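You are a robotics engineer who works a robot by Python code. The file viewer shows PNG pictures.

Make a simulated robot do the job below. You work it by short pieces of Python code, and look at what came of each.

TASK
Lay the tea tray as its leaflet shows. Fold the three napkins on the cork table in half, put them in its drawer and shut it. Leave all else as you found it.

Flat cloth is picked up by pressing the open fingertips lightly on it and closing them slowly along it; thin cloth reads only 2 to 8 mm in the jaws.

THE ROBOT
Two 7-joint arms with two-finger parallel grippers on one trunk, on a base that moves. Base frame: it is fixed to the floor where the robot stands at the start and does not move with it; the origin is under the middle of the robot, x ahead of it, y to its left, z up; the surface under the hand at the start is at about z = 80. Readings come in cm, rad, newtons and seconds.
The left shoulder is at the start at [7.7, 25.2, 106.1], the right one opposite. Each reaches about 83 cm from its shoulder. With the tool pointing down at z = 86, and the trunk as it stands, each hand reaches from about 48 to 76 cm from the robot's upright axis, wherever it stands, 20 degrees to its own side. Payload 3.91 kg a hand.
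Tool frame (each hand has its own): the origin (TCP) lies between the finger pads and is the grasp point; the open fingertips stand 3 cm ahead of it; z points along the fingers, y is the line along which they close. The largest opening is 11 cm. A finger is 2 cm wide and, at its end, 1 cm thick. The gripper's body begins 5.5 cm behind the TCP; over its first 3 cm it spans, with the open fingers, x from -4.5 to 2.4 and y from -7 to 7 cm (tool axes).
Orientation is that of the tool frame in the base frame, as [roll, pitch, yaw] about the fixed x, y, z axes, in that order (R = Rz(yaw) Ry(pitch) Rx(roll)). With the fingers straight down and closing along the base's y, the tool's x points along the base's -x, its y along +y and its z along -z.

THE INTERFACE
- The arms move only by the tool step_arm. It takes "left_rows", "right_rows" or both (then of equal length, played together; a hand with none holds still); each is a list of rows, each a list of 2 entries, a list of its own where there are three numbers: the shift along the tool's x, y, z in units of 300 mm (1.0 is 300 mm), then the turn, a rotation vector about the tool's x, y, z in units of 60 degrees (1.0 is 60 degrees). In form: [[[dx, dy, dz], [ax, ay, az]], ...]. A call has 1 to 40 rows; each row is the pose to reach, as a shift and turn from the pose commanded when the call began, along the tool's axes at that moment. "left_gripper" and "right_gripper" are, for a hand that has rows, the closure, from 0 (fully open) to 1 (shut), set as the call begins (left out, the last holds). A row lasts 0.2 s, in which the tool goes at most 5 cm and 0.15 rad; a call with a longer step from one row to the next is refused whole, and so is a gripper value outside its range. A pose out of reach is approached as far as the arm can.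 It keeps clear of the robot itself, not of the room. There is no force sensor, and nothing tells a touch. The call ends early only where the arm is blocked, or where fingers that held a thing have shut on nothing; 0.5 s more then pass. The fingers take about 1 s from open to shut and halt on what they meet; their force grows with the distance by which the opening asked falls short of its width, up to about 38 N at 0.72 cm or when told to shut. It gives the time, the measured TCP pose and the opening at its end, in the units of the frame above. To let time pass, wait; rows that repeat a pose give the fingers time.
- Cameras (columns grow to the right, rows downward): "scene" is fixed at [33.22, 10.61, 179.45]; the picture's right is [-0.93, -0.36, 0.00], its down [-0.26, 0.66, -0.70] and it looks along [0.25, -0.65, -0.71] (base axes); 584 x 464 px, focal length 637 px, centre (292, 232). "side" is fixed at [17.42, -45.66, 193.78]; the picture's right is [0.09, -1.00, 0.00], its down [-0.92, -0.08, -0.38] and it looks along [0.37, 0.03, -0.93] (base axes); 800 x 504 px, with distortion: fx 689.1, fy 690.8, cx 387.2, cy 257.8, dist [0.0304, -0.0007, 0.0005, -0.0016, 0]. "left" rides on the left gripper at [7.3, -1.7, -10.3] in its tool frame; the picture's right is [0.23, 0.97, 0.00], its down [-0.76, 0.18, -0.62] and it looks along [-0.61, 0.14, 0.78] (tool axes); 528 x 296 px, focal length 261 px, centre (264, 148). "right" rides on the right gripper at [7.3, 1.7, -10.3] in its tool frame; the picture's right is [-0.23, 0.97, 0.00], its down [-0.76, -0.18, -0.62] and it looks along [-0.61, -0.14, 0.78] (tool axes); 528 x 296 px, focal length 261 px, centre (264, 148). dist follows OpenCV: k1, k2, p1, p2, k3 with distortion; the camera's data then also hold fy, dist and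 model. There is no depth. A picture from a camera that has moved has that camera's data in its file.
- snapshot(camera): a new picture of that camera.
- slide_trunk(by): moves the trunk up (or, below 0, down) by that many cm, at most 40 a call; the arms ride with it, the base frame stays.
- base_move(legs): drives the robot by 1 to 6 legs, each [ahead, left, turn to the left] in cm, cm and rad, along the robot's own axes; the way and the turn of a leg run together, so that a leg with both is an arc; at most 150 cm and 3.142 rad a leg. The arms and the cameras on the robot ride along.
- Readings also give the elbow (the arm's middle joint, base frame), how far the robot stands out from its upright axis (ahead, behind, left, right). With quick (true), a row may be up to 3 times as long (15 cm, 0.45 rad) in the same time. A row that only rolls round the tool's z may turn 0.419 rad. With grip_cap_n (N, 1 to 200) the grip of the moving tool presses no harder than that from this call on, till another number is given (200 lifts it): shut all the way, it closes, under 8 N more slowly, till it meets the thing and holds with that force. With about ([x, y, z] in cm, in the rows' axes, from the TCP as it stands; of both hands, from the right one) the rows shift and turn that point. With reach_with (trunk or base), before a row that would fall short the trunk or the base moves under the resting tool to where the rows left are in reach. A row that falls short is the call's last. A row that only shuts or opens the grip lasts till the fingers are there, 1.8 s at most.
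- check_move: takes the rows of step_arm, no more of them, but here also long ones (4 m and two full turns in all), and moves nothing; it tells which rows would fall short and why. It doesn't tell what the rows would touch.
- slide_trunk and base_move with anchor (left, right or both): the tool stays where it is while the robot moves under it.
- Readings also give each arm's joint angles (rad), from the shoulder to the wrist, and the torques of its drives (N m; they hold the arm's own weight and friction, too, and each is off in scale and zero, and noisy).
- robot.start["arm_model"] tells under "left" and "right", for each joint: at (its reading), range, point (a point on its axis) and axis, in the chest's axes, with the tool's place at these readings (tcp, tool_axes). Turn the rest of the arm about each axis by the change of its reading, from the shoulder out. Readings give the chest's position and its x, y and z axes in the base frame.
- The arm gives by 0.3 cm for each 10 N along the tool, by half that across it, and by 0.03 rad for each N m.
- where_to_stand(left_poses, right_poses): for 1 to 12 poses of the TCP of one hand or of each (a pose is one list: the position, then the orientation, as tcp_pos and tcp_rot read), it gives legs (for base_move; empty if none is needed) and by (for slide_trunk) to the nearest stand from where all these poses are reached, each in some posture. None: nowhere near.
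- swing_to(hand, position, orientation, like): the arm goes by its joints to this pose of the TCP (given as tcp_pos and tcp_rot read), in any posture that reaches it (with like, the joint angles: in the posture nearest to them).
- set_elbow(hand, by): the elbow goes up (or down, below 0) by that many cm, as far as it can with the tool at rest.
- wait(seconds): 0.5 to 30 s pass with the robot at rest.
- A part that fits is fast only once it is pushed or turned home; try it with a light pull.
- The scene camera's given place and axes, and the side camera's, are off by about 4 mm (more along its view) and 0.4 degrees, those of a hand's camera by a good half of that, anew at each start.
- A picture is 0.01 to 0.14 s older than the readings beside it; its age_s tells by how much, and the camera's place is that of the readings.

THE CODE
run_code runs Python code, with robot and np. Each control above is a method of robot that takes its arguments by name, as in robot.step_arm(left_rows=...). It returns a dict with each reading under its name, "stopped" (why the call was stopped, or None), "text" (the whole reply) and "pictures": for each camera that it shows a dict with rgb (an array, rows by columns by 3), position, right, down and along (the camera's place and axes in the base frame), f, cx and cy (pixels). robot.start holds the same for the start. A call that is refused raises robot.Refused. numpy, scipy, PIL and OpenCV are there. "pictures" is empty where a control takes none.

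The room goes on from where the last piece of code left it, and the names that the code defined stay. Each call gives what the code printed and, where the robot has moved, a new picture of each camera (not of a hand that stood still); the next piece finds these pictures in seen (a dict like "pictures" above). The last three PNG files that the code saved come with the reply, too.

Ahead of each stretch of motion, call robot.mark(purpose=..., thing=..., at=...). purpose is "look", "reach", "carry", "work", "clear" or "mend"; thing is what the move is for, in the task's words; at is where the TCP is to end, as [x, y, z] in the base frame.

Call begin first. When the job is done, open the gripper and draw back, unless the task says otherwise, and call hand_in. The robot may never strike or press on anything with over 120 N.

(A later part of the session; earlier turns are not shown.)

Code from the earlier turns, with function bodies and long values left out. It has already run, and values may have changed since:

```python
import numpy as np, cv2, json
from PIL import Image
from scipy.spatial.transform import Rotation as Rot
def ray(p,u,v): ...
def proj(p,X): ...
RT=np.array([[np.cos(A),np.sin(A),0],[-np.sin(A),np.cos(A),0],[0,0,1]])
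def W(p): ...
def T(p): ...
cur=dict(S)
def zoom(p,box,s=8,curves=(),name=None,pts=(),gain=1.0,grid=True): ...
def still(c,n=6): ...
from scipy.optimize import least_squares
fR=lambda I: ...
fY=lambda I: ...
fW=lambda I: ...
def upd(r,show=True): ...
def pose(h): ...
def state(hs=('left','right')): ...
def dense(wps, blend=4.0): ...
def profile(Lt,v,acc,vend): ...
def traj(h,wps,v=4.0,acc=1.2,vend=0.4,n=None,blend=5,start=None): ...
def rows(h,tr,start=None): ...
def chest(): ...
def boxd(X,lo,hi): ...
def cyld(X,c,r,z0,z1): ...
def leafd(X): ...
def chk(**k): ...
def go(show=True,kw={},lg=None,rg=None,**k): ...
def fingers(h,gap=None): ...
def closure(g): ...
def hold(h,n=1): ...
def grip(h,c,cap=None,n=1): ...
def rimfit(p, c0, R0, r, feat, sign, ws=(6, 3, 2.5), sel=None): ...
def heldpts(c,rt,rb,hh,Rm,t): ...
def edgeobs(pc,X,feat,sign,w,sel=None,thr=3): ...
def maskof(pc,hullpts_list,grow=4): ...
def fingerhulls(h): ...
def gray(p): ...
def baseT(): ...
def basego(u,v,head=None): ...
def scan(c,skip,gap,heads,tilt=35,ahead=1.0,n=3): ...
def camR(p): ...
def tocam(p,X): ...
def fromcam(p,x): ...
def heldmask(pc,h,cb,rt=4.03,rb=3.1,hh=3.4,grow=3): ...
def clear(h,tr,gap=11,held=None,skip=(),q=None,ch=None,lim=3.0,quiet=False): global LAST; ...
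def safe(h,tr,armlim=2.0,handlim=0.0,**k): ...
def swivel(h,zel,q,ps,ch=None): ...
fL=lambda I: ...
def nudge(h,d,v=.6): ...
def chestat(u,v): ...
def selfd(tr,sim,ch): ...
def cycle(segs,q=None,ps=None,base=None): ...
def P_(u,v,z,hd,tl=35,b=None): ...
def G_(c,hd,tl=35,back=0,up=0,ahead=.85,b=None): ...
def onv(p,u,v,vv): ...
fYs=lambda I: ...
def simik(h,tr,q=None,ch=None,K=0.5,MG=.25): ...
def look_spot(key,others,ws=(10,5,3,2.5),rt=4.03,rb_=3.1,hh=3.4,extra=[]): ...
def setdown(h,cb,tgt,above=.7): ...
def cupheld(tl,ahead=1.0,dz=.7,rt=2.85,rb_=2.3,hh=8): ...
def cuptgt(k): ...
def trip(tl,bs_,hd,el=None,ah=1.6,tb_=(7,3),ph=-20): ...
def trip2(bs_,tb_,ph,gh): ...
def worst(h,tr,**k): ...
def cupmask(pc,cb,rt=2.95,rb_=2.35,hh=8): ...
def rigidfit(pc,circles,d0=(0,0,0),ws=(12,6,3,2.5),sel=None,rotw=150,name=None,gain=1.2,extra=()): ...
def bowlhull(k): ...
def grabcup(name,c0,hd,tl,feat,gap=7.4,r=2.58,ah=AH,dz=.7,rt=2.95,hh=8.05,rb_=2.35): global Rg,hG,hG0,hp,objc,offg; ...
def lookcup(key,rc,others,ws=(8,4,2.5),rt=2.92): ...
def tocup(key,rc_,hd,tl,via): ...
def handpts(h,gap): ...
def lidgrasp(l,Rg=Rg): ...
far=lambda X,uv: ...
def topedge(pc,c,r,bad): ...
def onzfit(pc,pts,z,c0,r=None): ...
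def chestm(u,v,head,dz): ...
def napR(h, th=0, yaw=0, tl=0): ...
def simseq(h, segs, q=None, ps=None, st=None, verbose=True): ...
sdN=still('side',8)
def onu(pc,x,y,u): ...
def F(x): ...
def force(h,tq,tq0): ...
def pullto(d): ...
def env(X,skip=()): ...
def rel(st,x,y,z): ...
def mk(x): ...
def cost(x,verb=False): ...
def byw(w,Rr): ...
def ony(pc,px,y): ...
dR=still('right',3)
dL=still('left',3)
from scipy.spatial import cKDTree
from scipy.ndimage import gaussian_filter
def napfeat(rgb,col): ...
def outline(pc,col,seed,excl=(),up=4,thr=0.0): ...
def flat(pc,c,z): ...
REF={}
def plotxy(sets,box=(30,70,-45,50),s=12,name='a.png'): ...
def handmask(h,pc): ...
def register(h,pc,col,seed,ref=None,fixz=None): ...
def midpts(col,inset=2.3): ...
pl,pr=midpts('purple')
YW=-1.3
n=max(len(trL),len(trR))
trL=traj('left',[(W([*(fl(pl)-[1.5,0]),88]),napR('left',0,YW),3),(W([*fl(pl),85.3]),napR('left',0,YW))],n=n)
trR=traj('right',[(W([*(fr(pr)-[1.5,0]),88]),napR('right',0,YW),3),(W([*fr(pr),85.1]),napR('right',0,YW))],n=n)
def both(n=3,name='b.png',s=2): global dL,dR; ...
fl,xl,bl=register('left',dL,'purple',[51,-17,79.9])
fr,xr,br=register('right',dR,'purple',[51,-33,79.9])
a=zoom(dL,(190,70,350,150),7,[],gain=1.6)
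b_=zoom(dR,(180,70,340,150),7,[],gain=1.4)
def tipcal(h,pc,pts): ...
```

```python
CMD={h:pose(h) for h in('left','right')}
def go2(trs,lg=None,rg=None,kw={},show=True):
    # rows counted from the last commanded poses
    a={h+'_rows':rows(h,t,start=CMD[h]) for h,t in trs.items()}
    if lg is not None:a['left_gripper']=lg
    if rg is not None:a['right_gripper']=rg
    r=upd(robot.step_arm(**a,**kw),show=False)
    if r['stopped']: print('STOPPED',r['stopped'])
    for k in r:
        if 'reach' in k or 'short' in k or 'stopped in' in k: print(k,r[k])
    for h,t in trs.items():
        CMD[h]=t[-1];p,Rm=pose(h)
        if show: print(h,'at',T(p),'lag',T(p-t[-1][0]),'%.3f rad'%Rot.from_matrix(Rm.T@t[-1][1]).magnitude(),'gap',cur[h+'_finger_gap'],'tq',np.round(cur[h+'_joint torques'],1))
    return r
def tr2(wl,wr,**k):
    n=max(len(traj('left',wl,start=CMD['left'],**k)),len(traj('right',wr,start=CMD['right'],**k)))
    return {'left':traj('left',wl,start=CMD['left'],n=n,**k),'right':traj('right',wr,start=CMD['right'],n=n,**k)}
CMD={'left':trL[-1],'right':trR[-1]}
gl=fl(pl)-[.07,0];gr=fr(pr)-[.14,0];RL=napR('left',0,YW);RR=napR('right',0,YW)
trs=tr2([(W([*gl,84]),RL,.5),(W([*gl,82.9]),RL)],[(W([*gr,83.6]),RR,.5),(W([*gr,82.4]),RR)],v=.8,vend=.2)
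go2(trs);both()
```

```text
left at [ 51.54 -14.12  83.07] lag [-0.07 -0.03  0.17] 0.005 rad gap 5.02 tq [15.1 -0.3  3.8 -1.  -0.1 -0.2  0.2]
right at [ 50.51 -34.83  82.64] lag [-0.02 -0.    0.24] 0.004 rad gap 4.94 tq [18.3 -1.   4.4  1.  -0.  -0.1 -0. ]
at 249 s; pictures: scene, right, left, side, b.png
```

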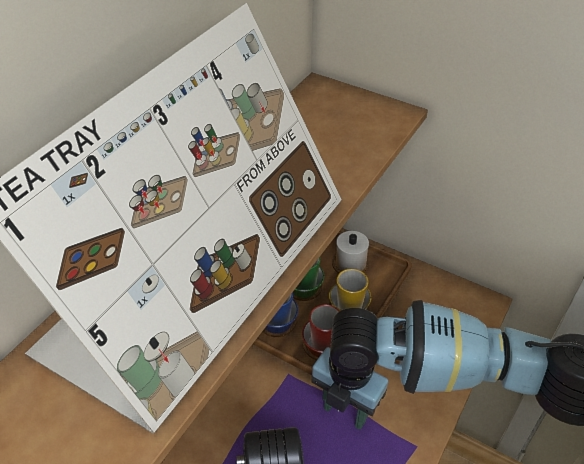

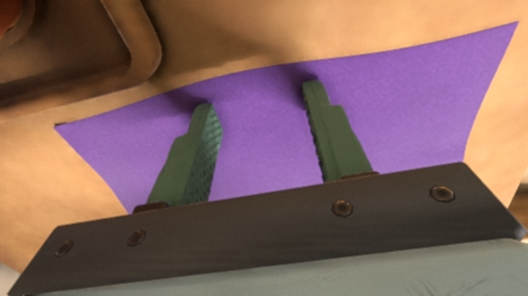

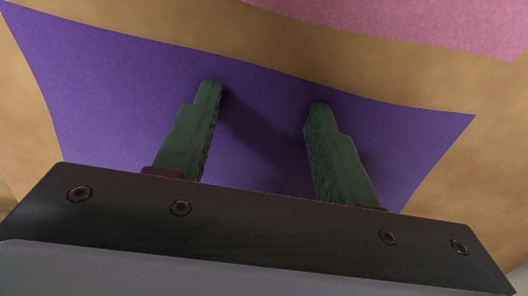

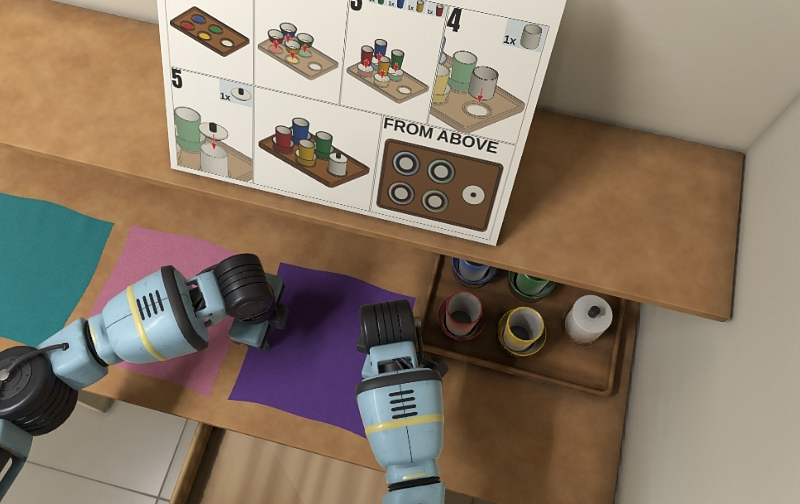

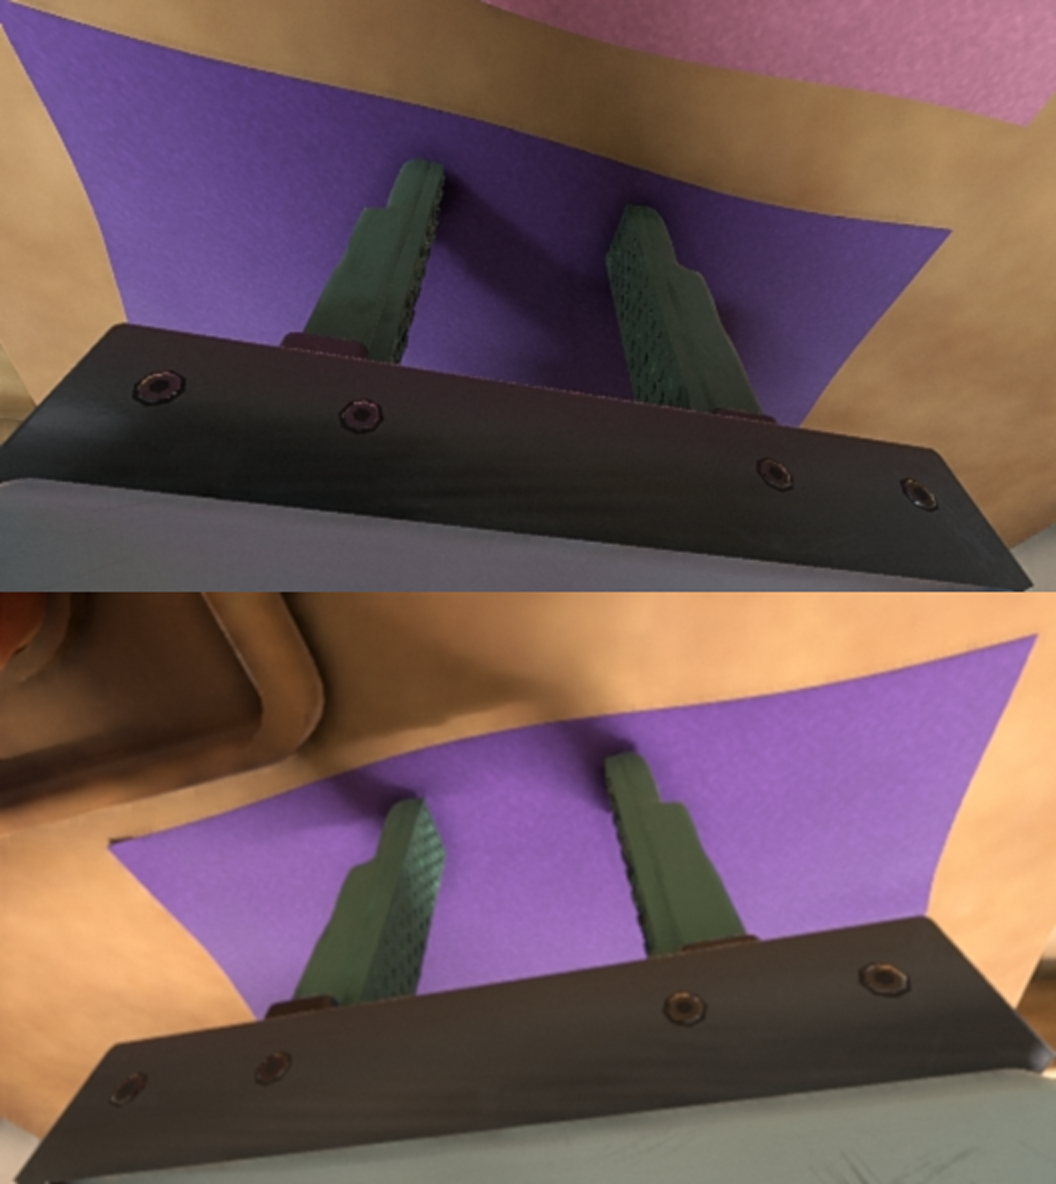

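```python
robot.mark(purpose='work',thing='purple napkin',at=CMD['right'][0].tolist())
t0=cur['time'];r=go2({h:[CMD[h]] for h in CMD},lg=1.0,rg=1.0,kw={'grip_cap_n':7.5});print(cur['time']-t0)
both();sd=still('side',3);zoom(sd,(210,240,440,460),4,[],name='a.png',gain=1.5)
```

```text
left at [ 51.47 -14.19  83.06] lag [-0.14 -0.1   0.16] 0.003 rad gap 0.22 tq [15.2  0.8  4.5 -0.6 -0.3 -0.2  0.2]
right at [ 50.5  -34.79  82.64] lag [-0.03  0.04  0.24] 0.005 rad gap 0.84 tq [18.8  0.2  4.2  1.  -0.2  0.  -0. ]
4.099999999999994
at 254 s; pictures: scene, right, left, side, b.png, a.png
```

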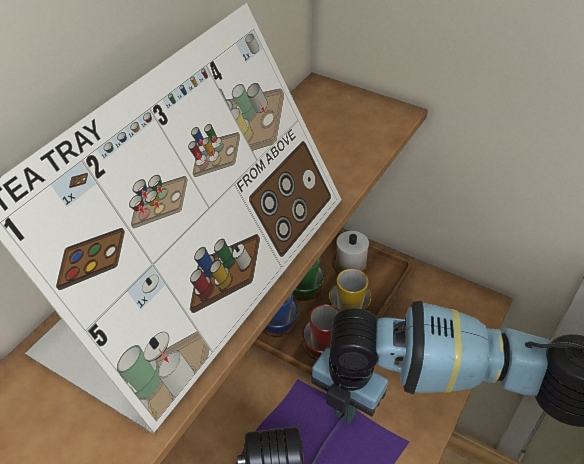

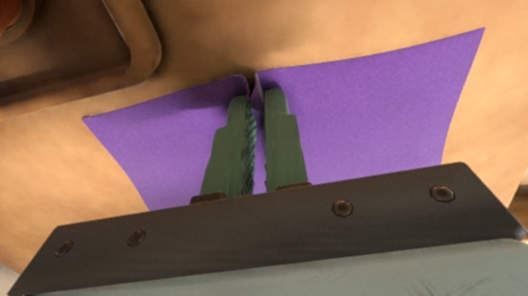

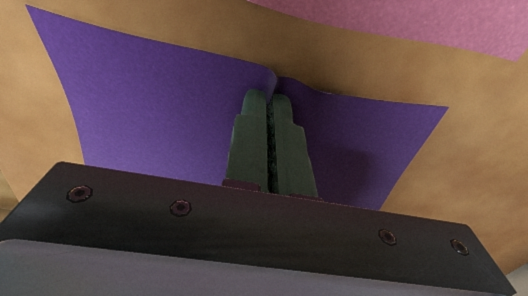

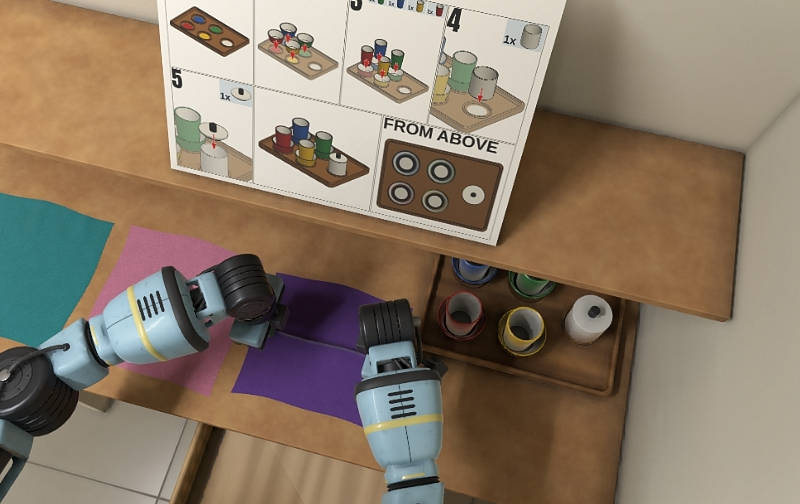

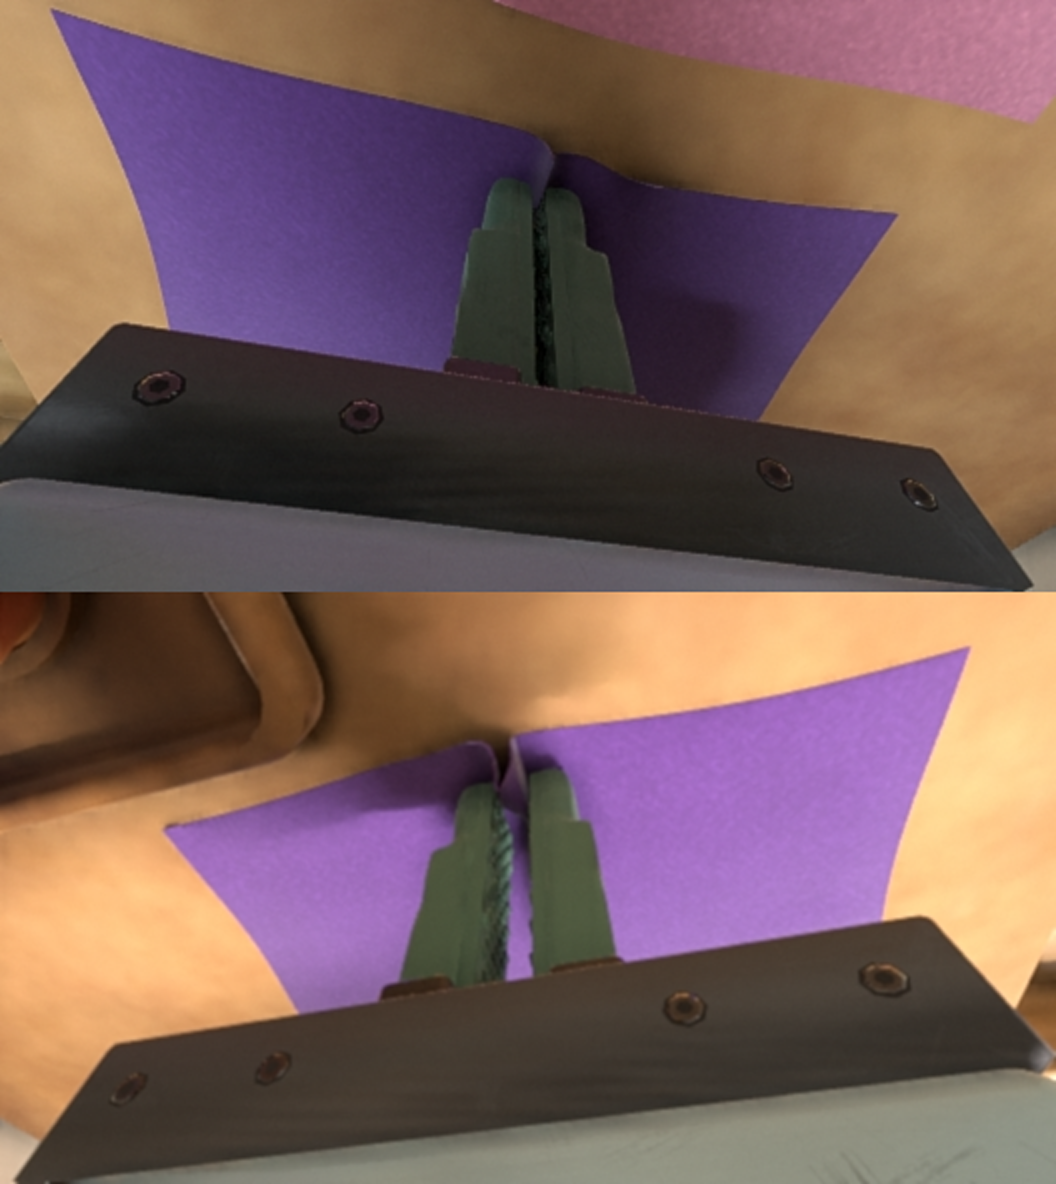

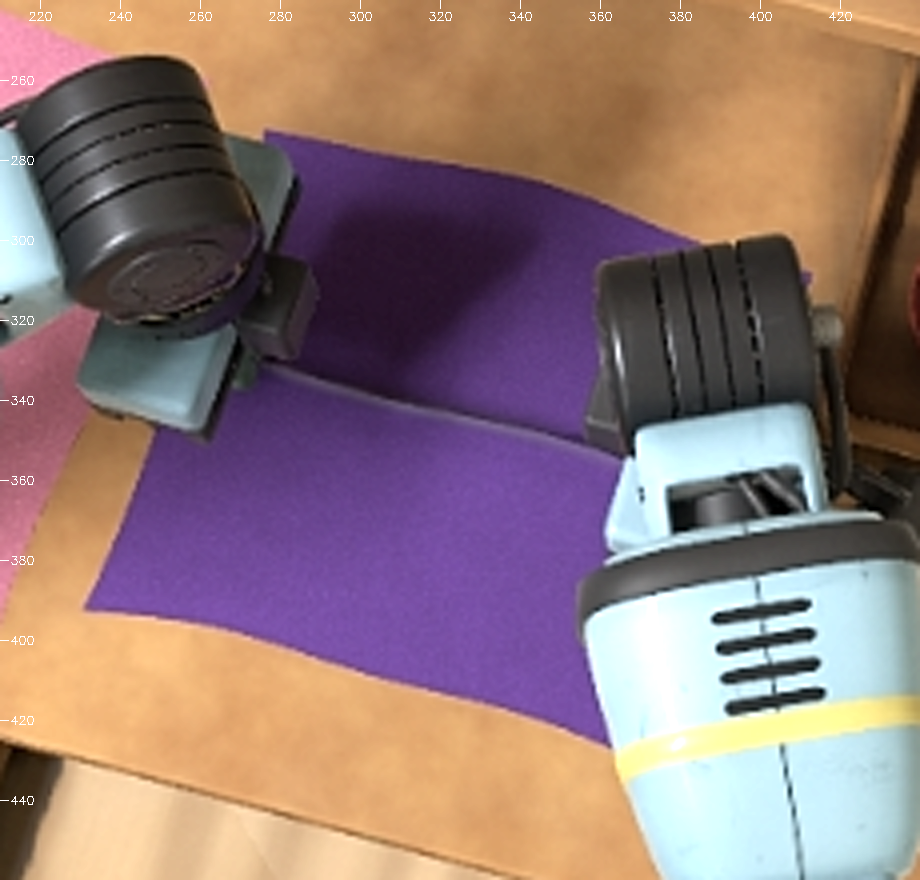

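```python
def edgeshift(h,pc,col,seed,fwd,z):
    ok=handmask(h,pc);c=np.array([p for p in outline(pc,col,seed) if ok(p)]);X=flat(pc,c,z)[:,:2];R_=fwd(REF[col]);t=T(pose(h)[0]);s=1 if h=='left' else -1
    out=[]
    for sg in(-1,1):
        m=(np.abs(X[:,1]-t[1])<1.2)&((X[:,0]-t[0])*sg>7);m0=(np.abs(R_[:,1]-t[1])<1.2)&((R_[:,0]-t[0])*sg>7)
        out.append(np.median(X[m,0])-np.median(R_[m0,0]) if m.sum()>2 else np.nan)
    return np.round(out,2)
r=go2({h:[CMD[h]] for h in CMD},kw={'grip_cap_n':25})
both()
print('left near/far',edgeshift('left',dL,'purple',[45,-18,79.9],fl,xl[2]),edgeshift('left',dL,'purple',[57,-16,79.9],fl,xl[2]))
print('right near/far',edgeshift('right',dR,'purple',[45,-33,79.9],fr,xr[2]),edgeshift('right',dR,'purple',[57,-34,79.9],fr,xr[2]))
Image.fromarray(np.vstack([zoom(dL,(200,40,340,130),7,[],gain=1.9),zoom(dR,(190,45,330,135),7,[],gain=1.3)])).save('a.png')
```

```text
left at [ 51.47 -14.19  83.06] lag [-0.14 -0.1   0.16] 0.003 rad gap 0.19 tq [14.5  0.6  3.7  0.  -0.3 -0.1  0.1]
right at [ 50.65 -34.77  82.88] lag [0.12 0.05 0.48] 0.006 rad gap 0.24 tq [15.9 -0.1  3.   1.3  0.1 -0.5  0. ]
left near/far [ 1.23 -1.93] [ 1.23 -1.93]
right near/far [ 1.68 -2.22] [ 1.68 -2.22]
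at 254 s; pictures: scene, right, side, b.png, a.png
```

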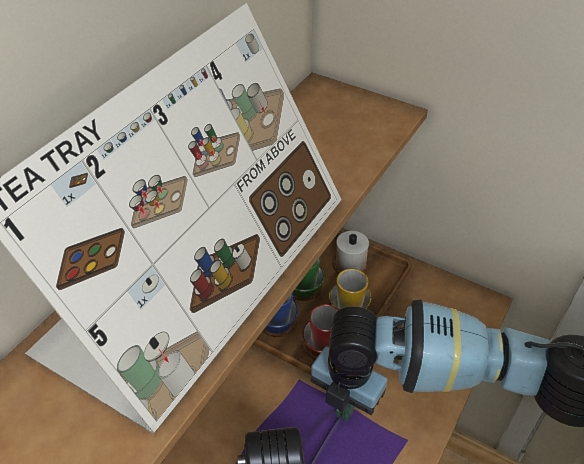

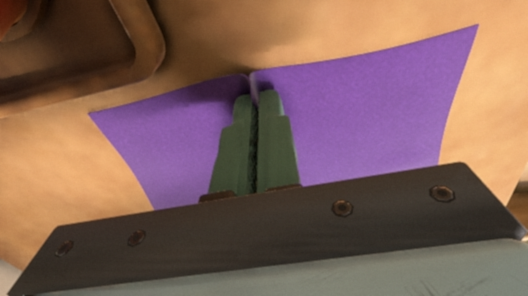

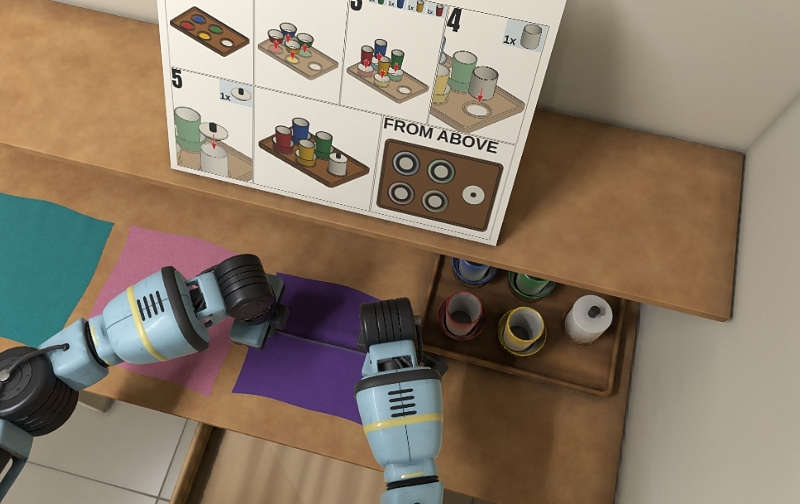

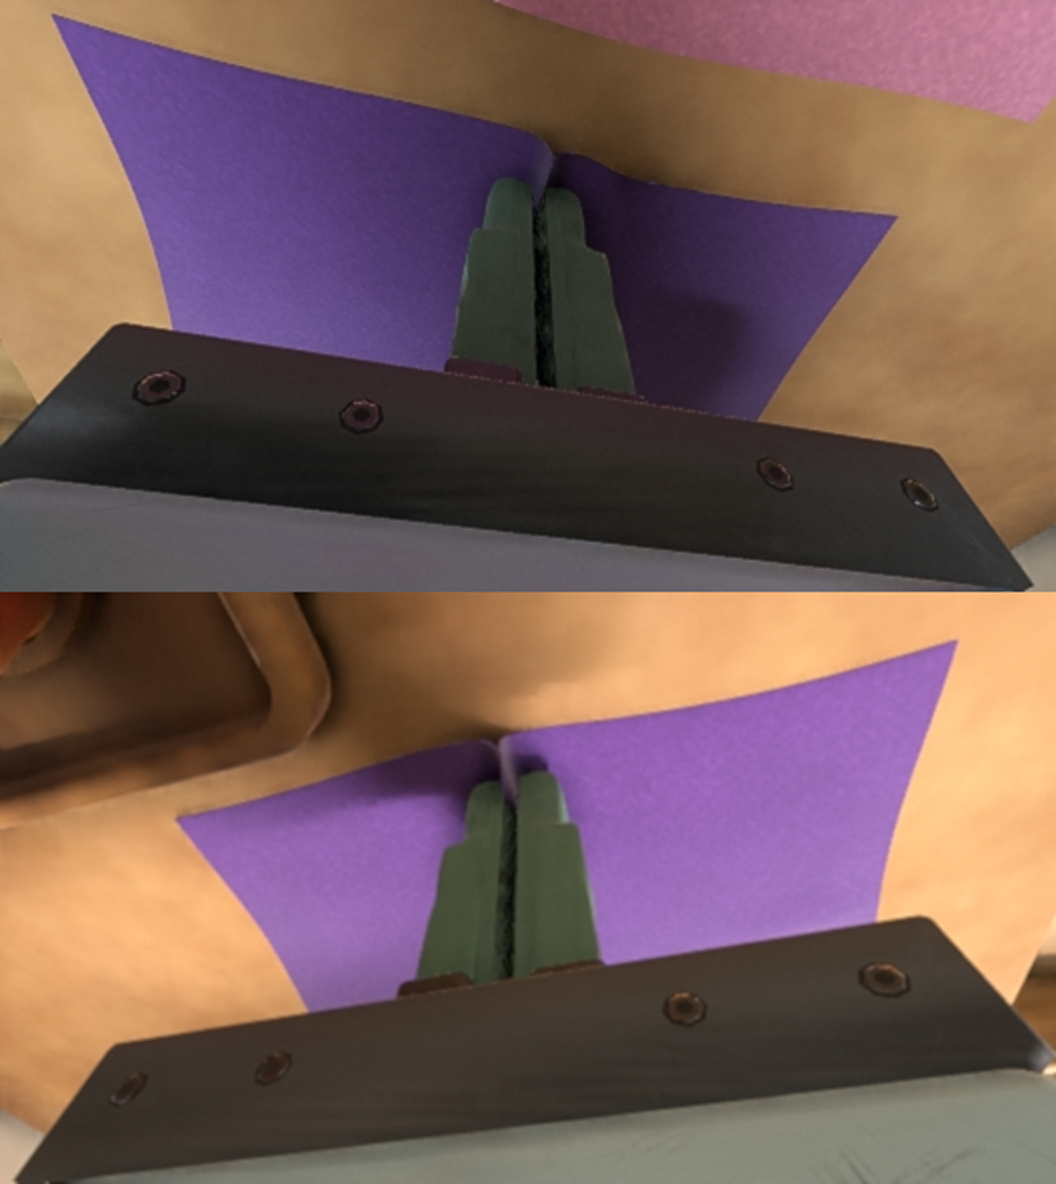

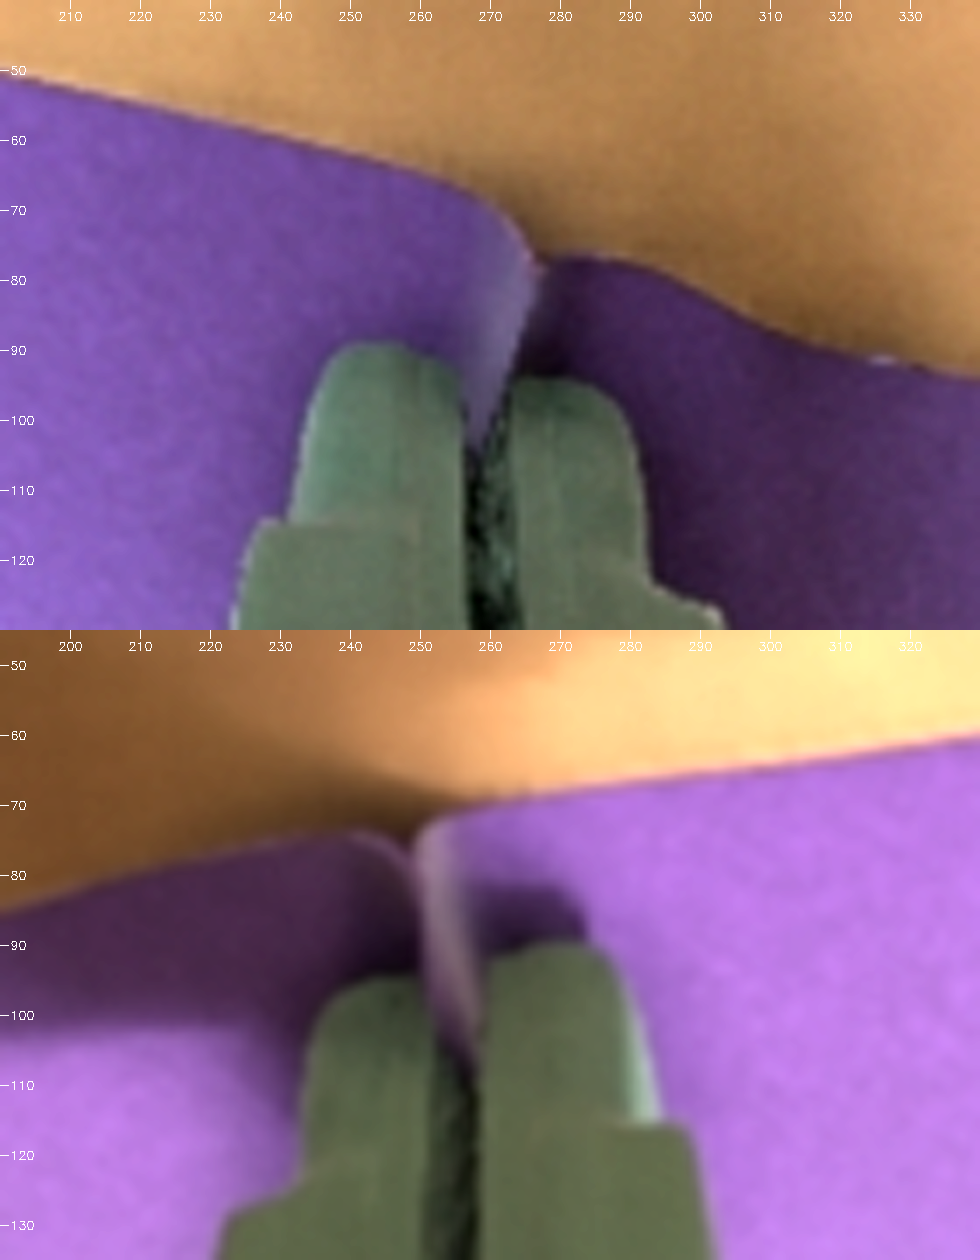

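```python
OFF={'left':np.array([.07,0,80.1-79.8]),'right':np.array([-.4,0,79.8-79.8])}
SPAN={'left':-14.12,'right':-34.83}
def NP(h,u,z,th=0,dv=0,b=None,yaw=0):
    Rr=napR(h,th,yaw);vc=(SPAN['left']+SPAN['right'])/2;hs=SPAN[h]-vc;a=np.radians(yaw)
    p=W(np.array([u-hs*np.sin(a),vc+dv+hs*np.cos(a),z])+OFF[h])-2.9*Rr[:,2]
    return (p,Rr)+(() if b is None else (b,))
def plan(wps,**k): return tr2(*[[NP(h,*w) for w in wps] for h in('left','right')],**k)
def gate(trs,armlim=2.5,handlim=-.3,gap=.3,skip=()):
    for h in trs:
        clear(h,trs[h],gap=gap,skip=skip,lim=2.5)
        if LAST['arm']<armlim or LAST['hand']<handlim: raise RuntimeError('too close %s %s'%(h,LAST))
    txt=robot.check_move(**{h+'_rows':rows(h,t,start=CMD[h]) for h,t in trs.items()})['text']
    if not txt.startswith('every'): raise RuntimeError(txt)
trs=plan([(51.2,84,2,0,2),(50.6,91.6,14)],v=1.6,acc=.4,vend=.3);gate(trs)
robot.mark(purpose='work',thing='purple napkin',at=trs['right'][-1][0].tolist())
go2(trs);both();sd=still('side',3);sc=still('scene',3)
zoom(sd,(200,240,440,460),4,[],name='a.png',gain=1.5);zoom(sc,(220,300,420,464),5,[],name='c.png',gain=1.5)
```

```text
left 11 rows; arm 4.4 hand 0.9; {'table': (0.9, 0, 'finger')} q_end [ 2.23  0.31 -1.52  1.29  1.42 -1.57 -0.42] elbT [ 30.49  12.74 109.88] err 0.0
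right 11 rows; arm 4.8 hand 0.4; {'table': (0.4, 0, 'finger')} q_end [ 2.15  0.32 -1.39  1.17  1.36 -1.56 -0.9 ] elbT [ 19.48 -51.53 107.58] err 0.0
left at [ 50.01 -14.2   94.7 ] lag [ 0.04 -0.08 -0.01] 0.002 rad gap 0.19 tq [16.   0.8  6.4 -1.8 -0.4 -0.3  0.2]
right at [ 49.5  -34.79  94.4 ] lag [-0.    0.04 -0.01] 0.002 rad gap 0.22 tq [21.2  0.6  7.2  0.6 -0.6 -0.   0. ]
at 258 s; pictures: scene, right, left, side, b.png, a.png, c.png
```

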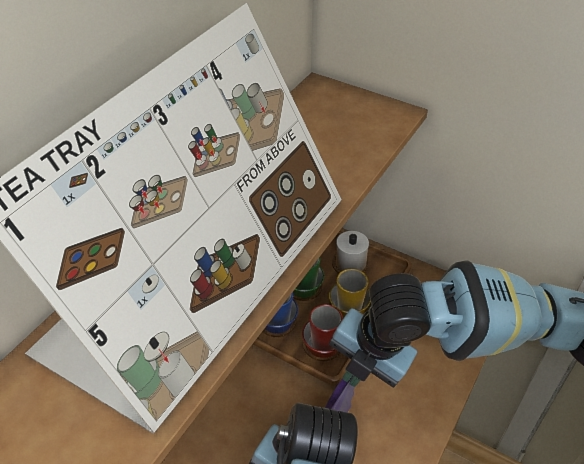

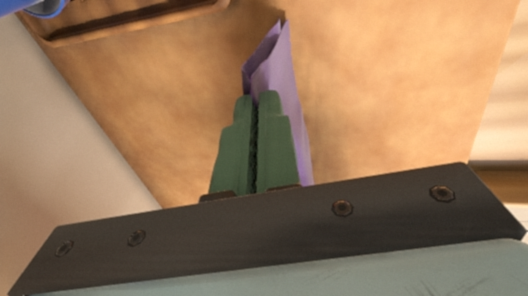

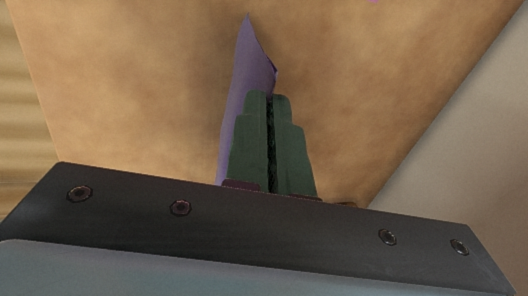

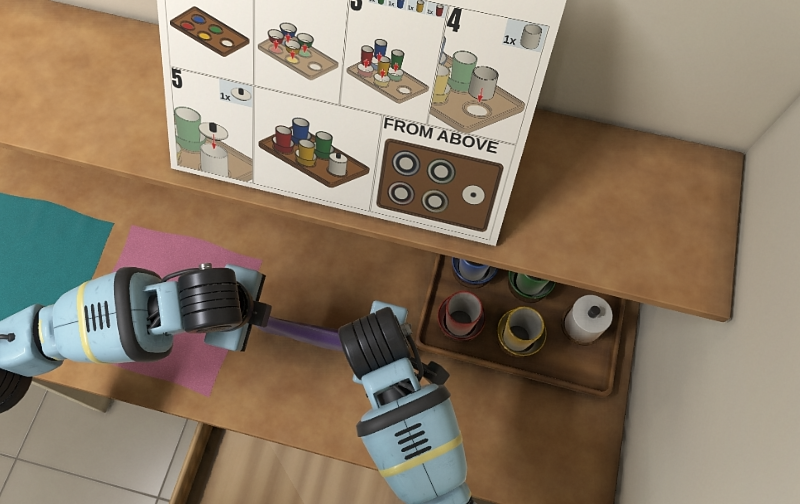

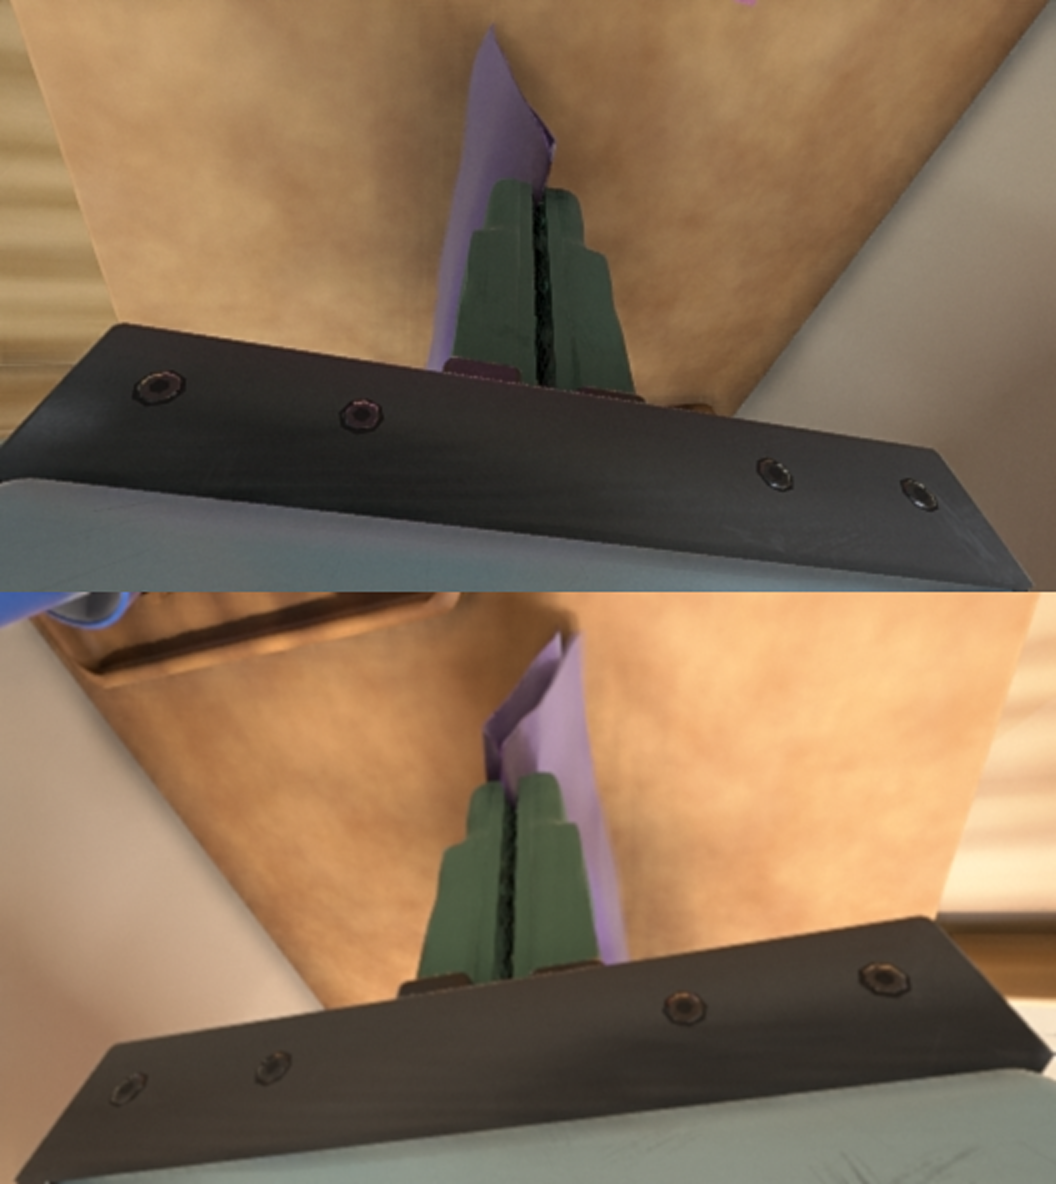

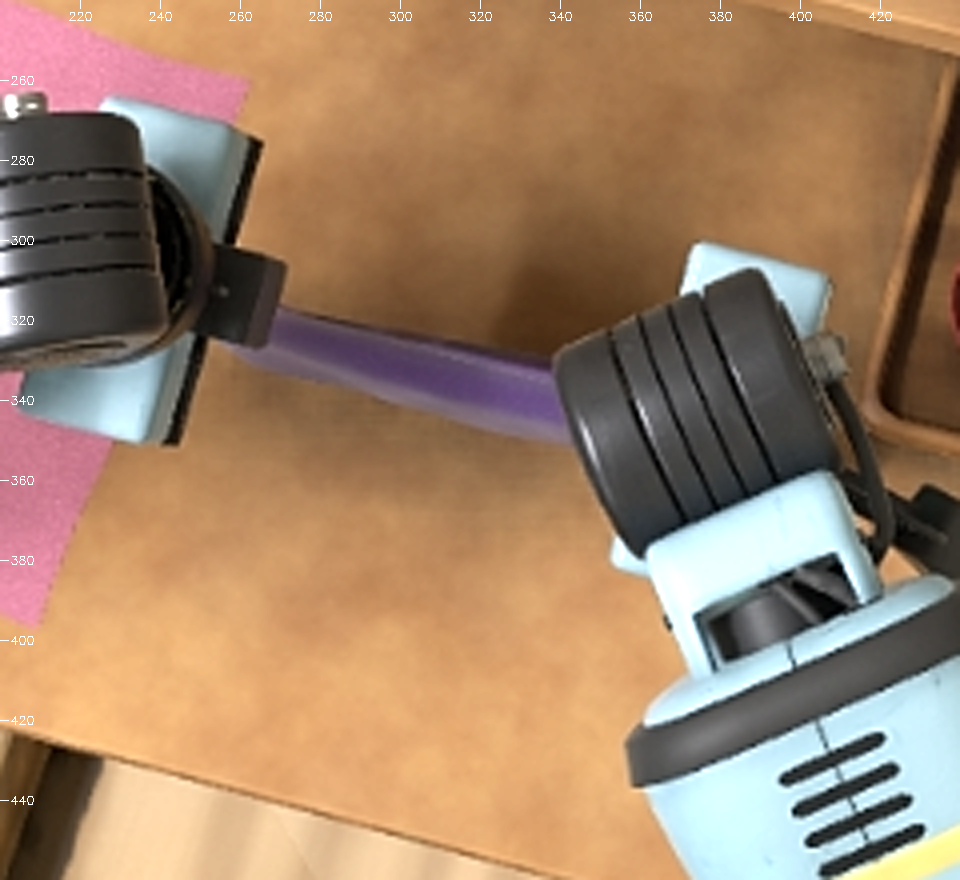

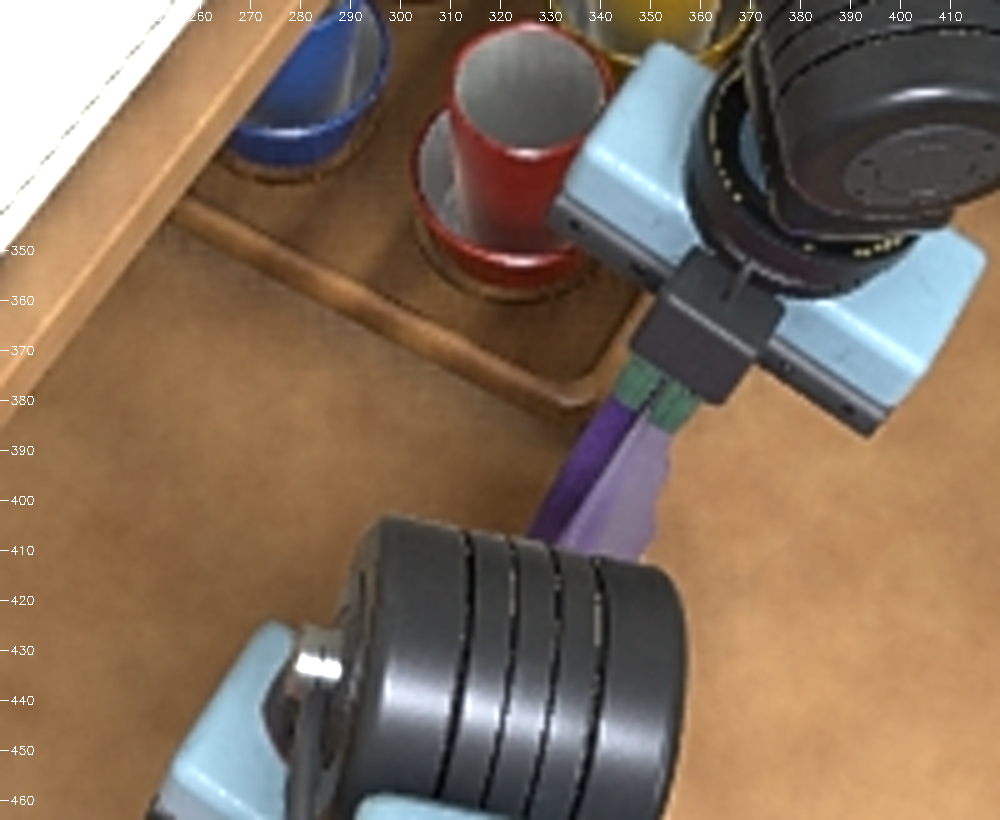

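```python
trs=plan([(47.2,89.6,16,0,2),(38.3,80.9,24)],v=1.5,acc=.4,vend=.3);gate(trs)
robot.mark(purpose='work',thing='purple napkin',at=trs['right'][-1][0].tolist())
go2(trs);both();sd=still('side',3);sc=still('scene',3)
zoom(sd,(200,280,440,480),4,[],name='a.png',gain=1.5);zoom(sc,(260,330,460,464),5,[],name='c.png',gain=1.5)
```

```text
left 15 rows; arm 6.9 hand 0.9; {'table': (0.9, 14, 'finger')} q_end [ 2.05  0.43 -1.65  1.94  1.05 -1.55  0.14] elbT [ 30.17  16.62 103.98] err 0.0
right 15 rows; arm 7.2 hand 0.6; {'table': (0.6, 14, 'finger')} q_end [ 1.88  0.66 -1.45  1.95  1.   -1.43 -0.44] elbT [ 12.65 -61.   100.19] err 0.0
left at [ 37.2  -14.21  83.84] lag [ 0.01 -0.09 -0.01] 0.006 rad gap 0.19 tq [12.   1.3  6.7 -0.3 -0.3 -0.8  0.2]
right at [ 36.73 -34.79  83.48] lag [ 0.01  0.04 -0.07] 0.004 rad gap 0.22 tq [16.   1.8  8.3  0.4 -0.7 -0.6 -0. ]
at 261 s; pictures: scene, right, left, side, b.png, a.png, c.png
```

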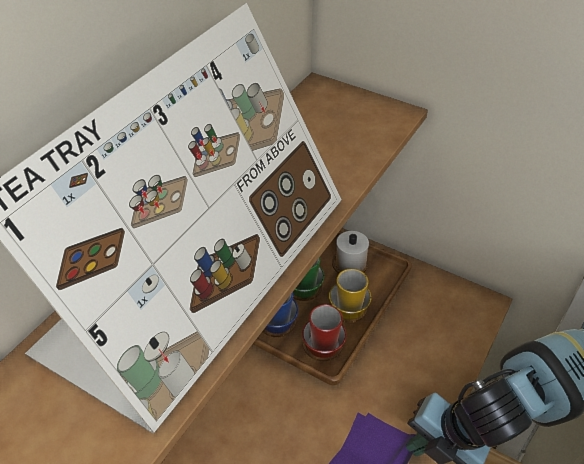

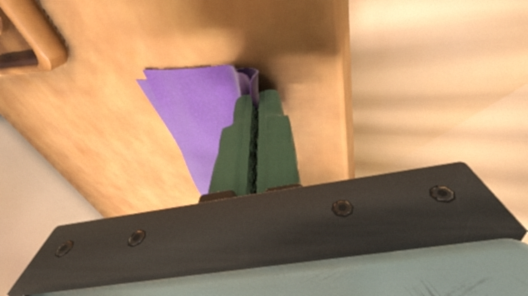

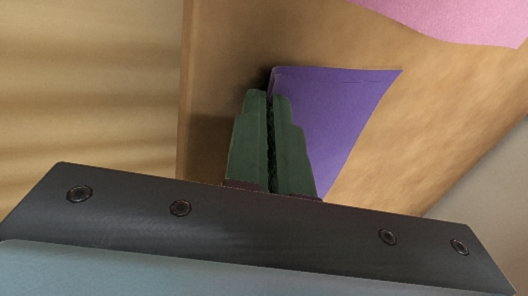

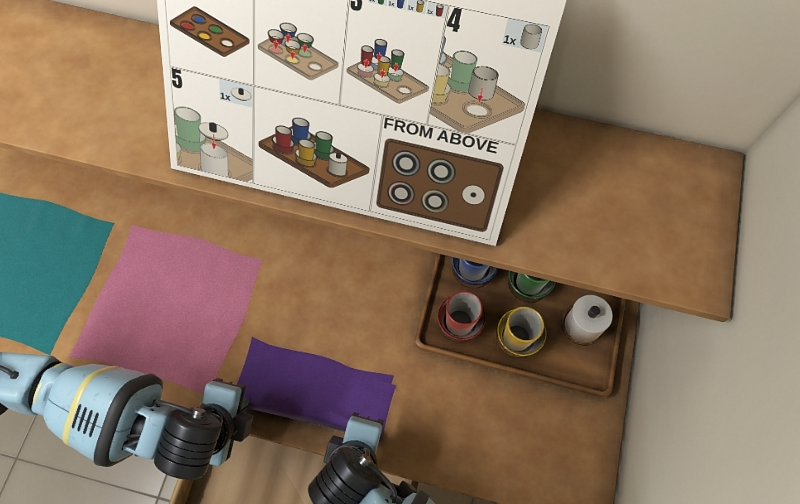

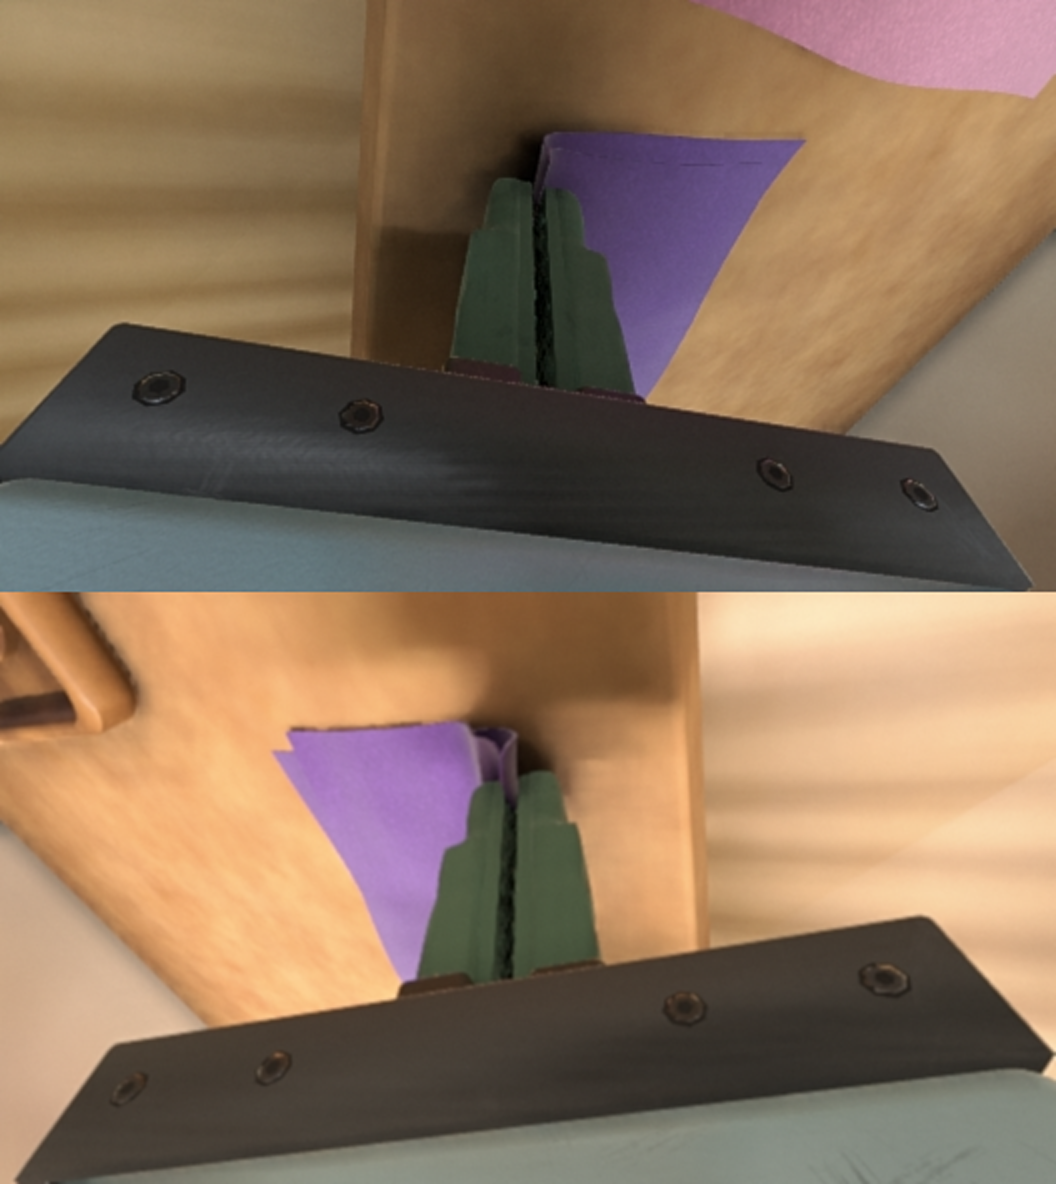

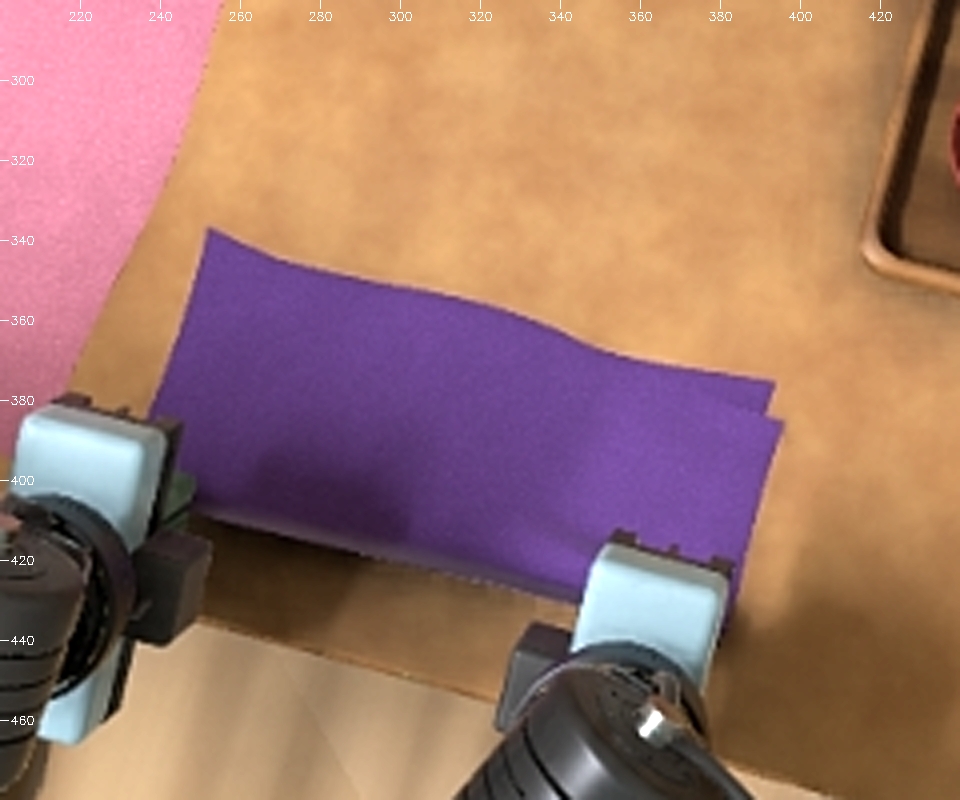

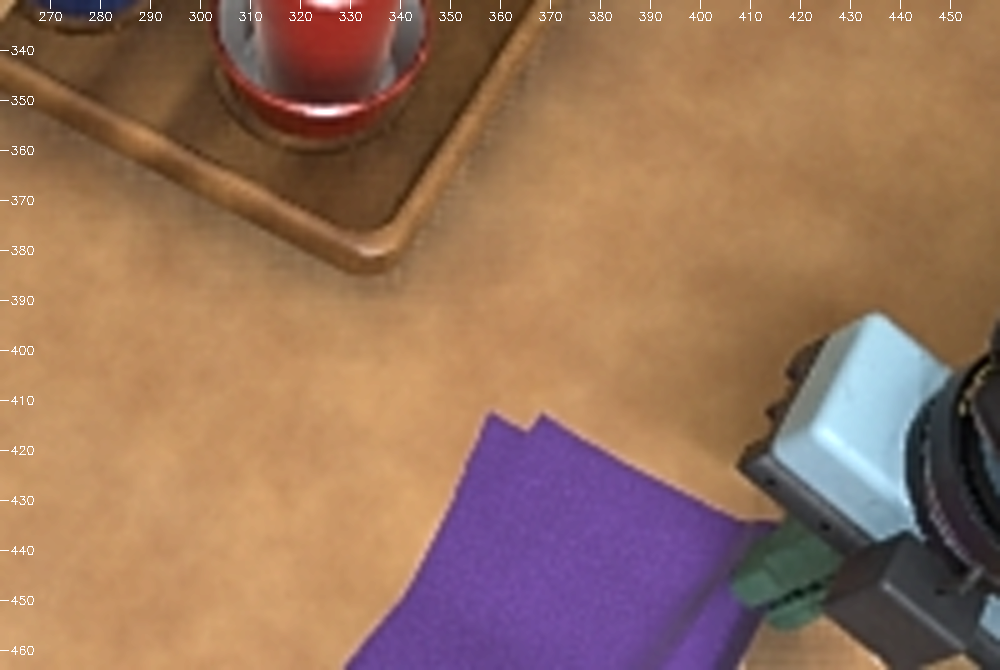

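```python
t1=plan([(37.5,86.5,16,-.3,3),(32.3,92.6,8,-1.2,2.2),(32.0,82.5,8,-1.2)],v=2.0,acc=.5,vend=.6)
keep=dict(CMD)
for h in CMD: CMD[h]=t1[h][-1]
t2=plan([(31.8,81.2,9,-1.2,.7),(28.8,79.3,14,-1.2,2),(20.2,70.8,24,-1.2)],v=1.5,acc=.4,vend=.3)
CMD.update(keep);trs={h:t1[h]+t2[h] for h in CMD};print(len(trs['left']))
gate(trs,handlim=.3)
print(worst('right',trs['right'],gap=.3))
```

```text
29
left 29 rows; arm 2.6 hand -0.6; {'table': (1.7, 0, 'finger'), 'dfront': (-0.6, 28, 'body'), 'dfloor': (0.9, 28, 'finger')} q_end [ 2.02  0.13 -2.04  2.23  0.88 -1.58  0.84] elbT [ 30.14   6.96 101.31] err 0.0
Traceback (most recent call last):
  File "code126", line 6, in <module>
    gate(trs,handlim=.3)
    ~~~~^^^^^^^^^^^^^^^^
  File "code124", line 11, in gate
    if LAST['arm']<armlim or LAST['hand']<handlim: raise RuntimeError('too close %s %s'%(h,LAST))
                                                   ^^^^^^^^^^^^^^^^^^^^^^^^^^^^^^^^^^^^^^^^^^^^^^
RuntimeError: too close left {'arm': np.float64(2.648865623578531), 'hand': np.float64(-0.5636530718531567), 'err': np.float64(0.0017070171669499553)}
at 261 s; pictures: none, as the robot has not moved
```

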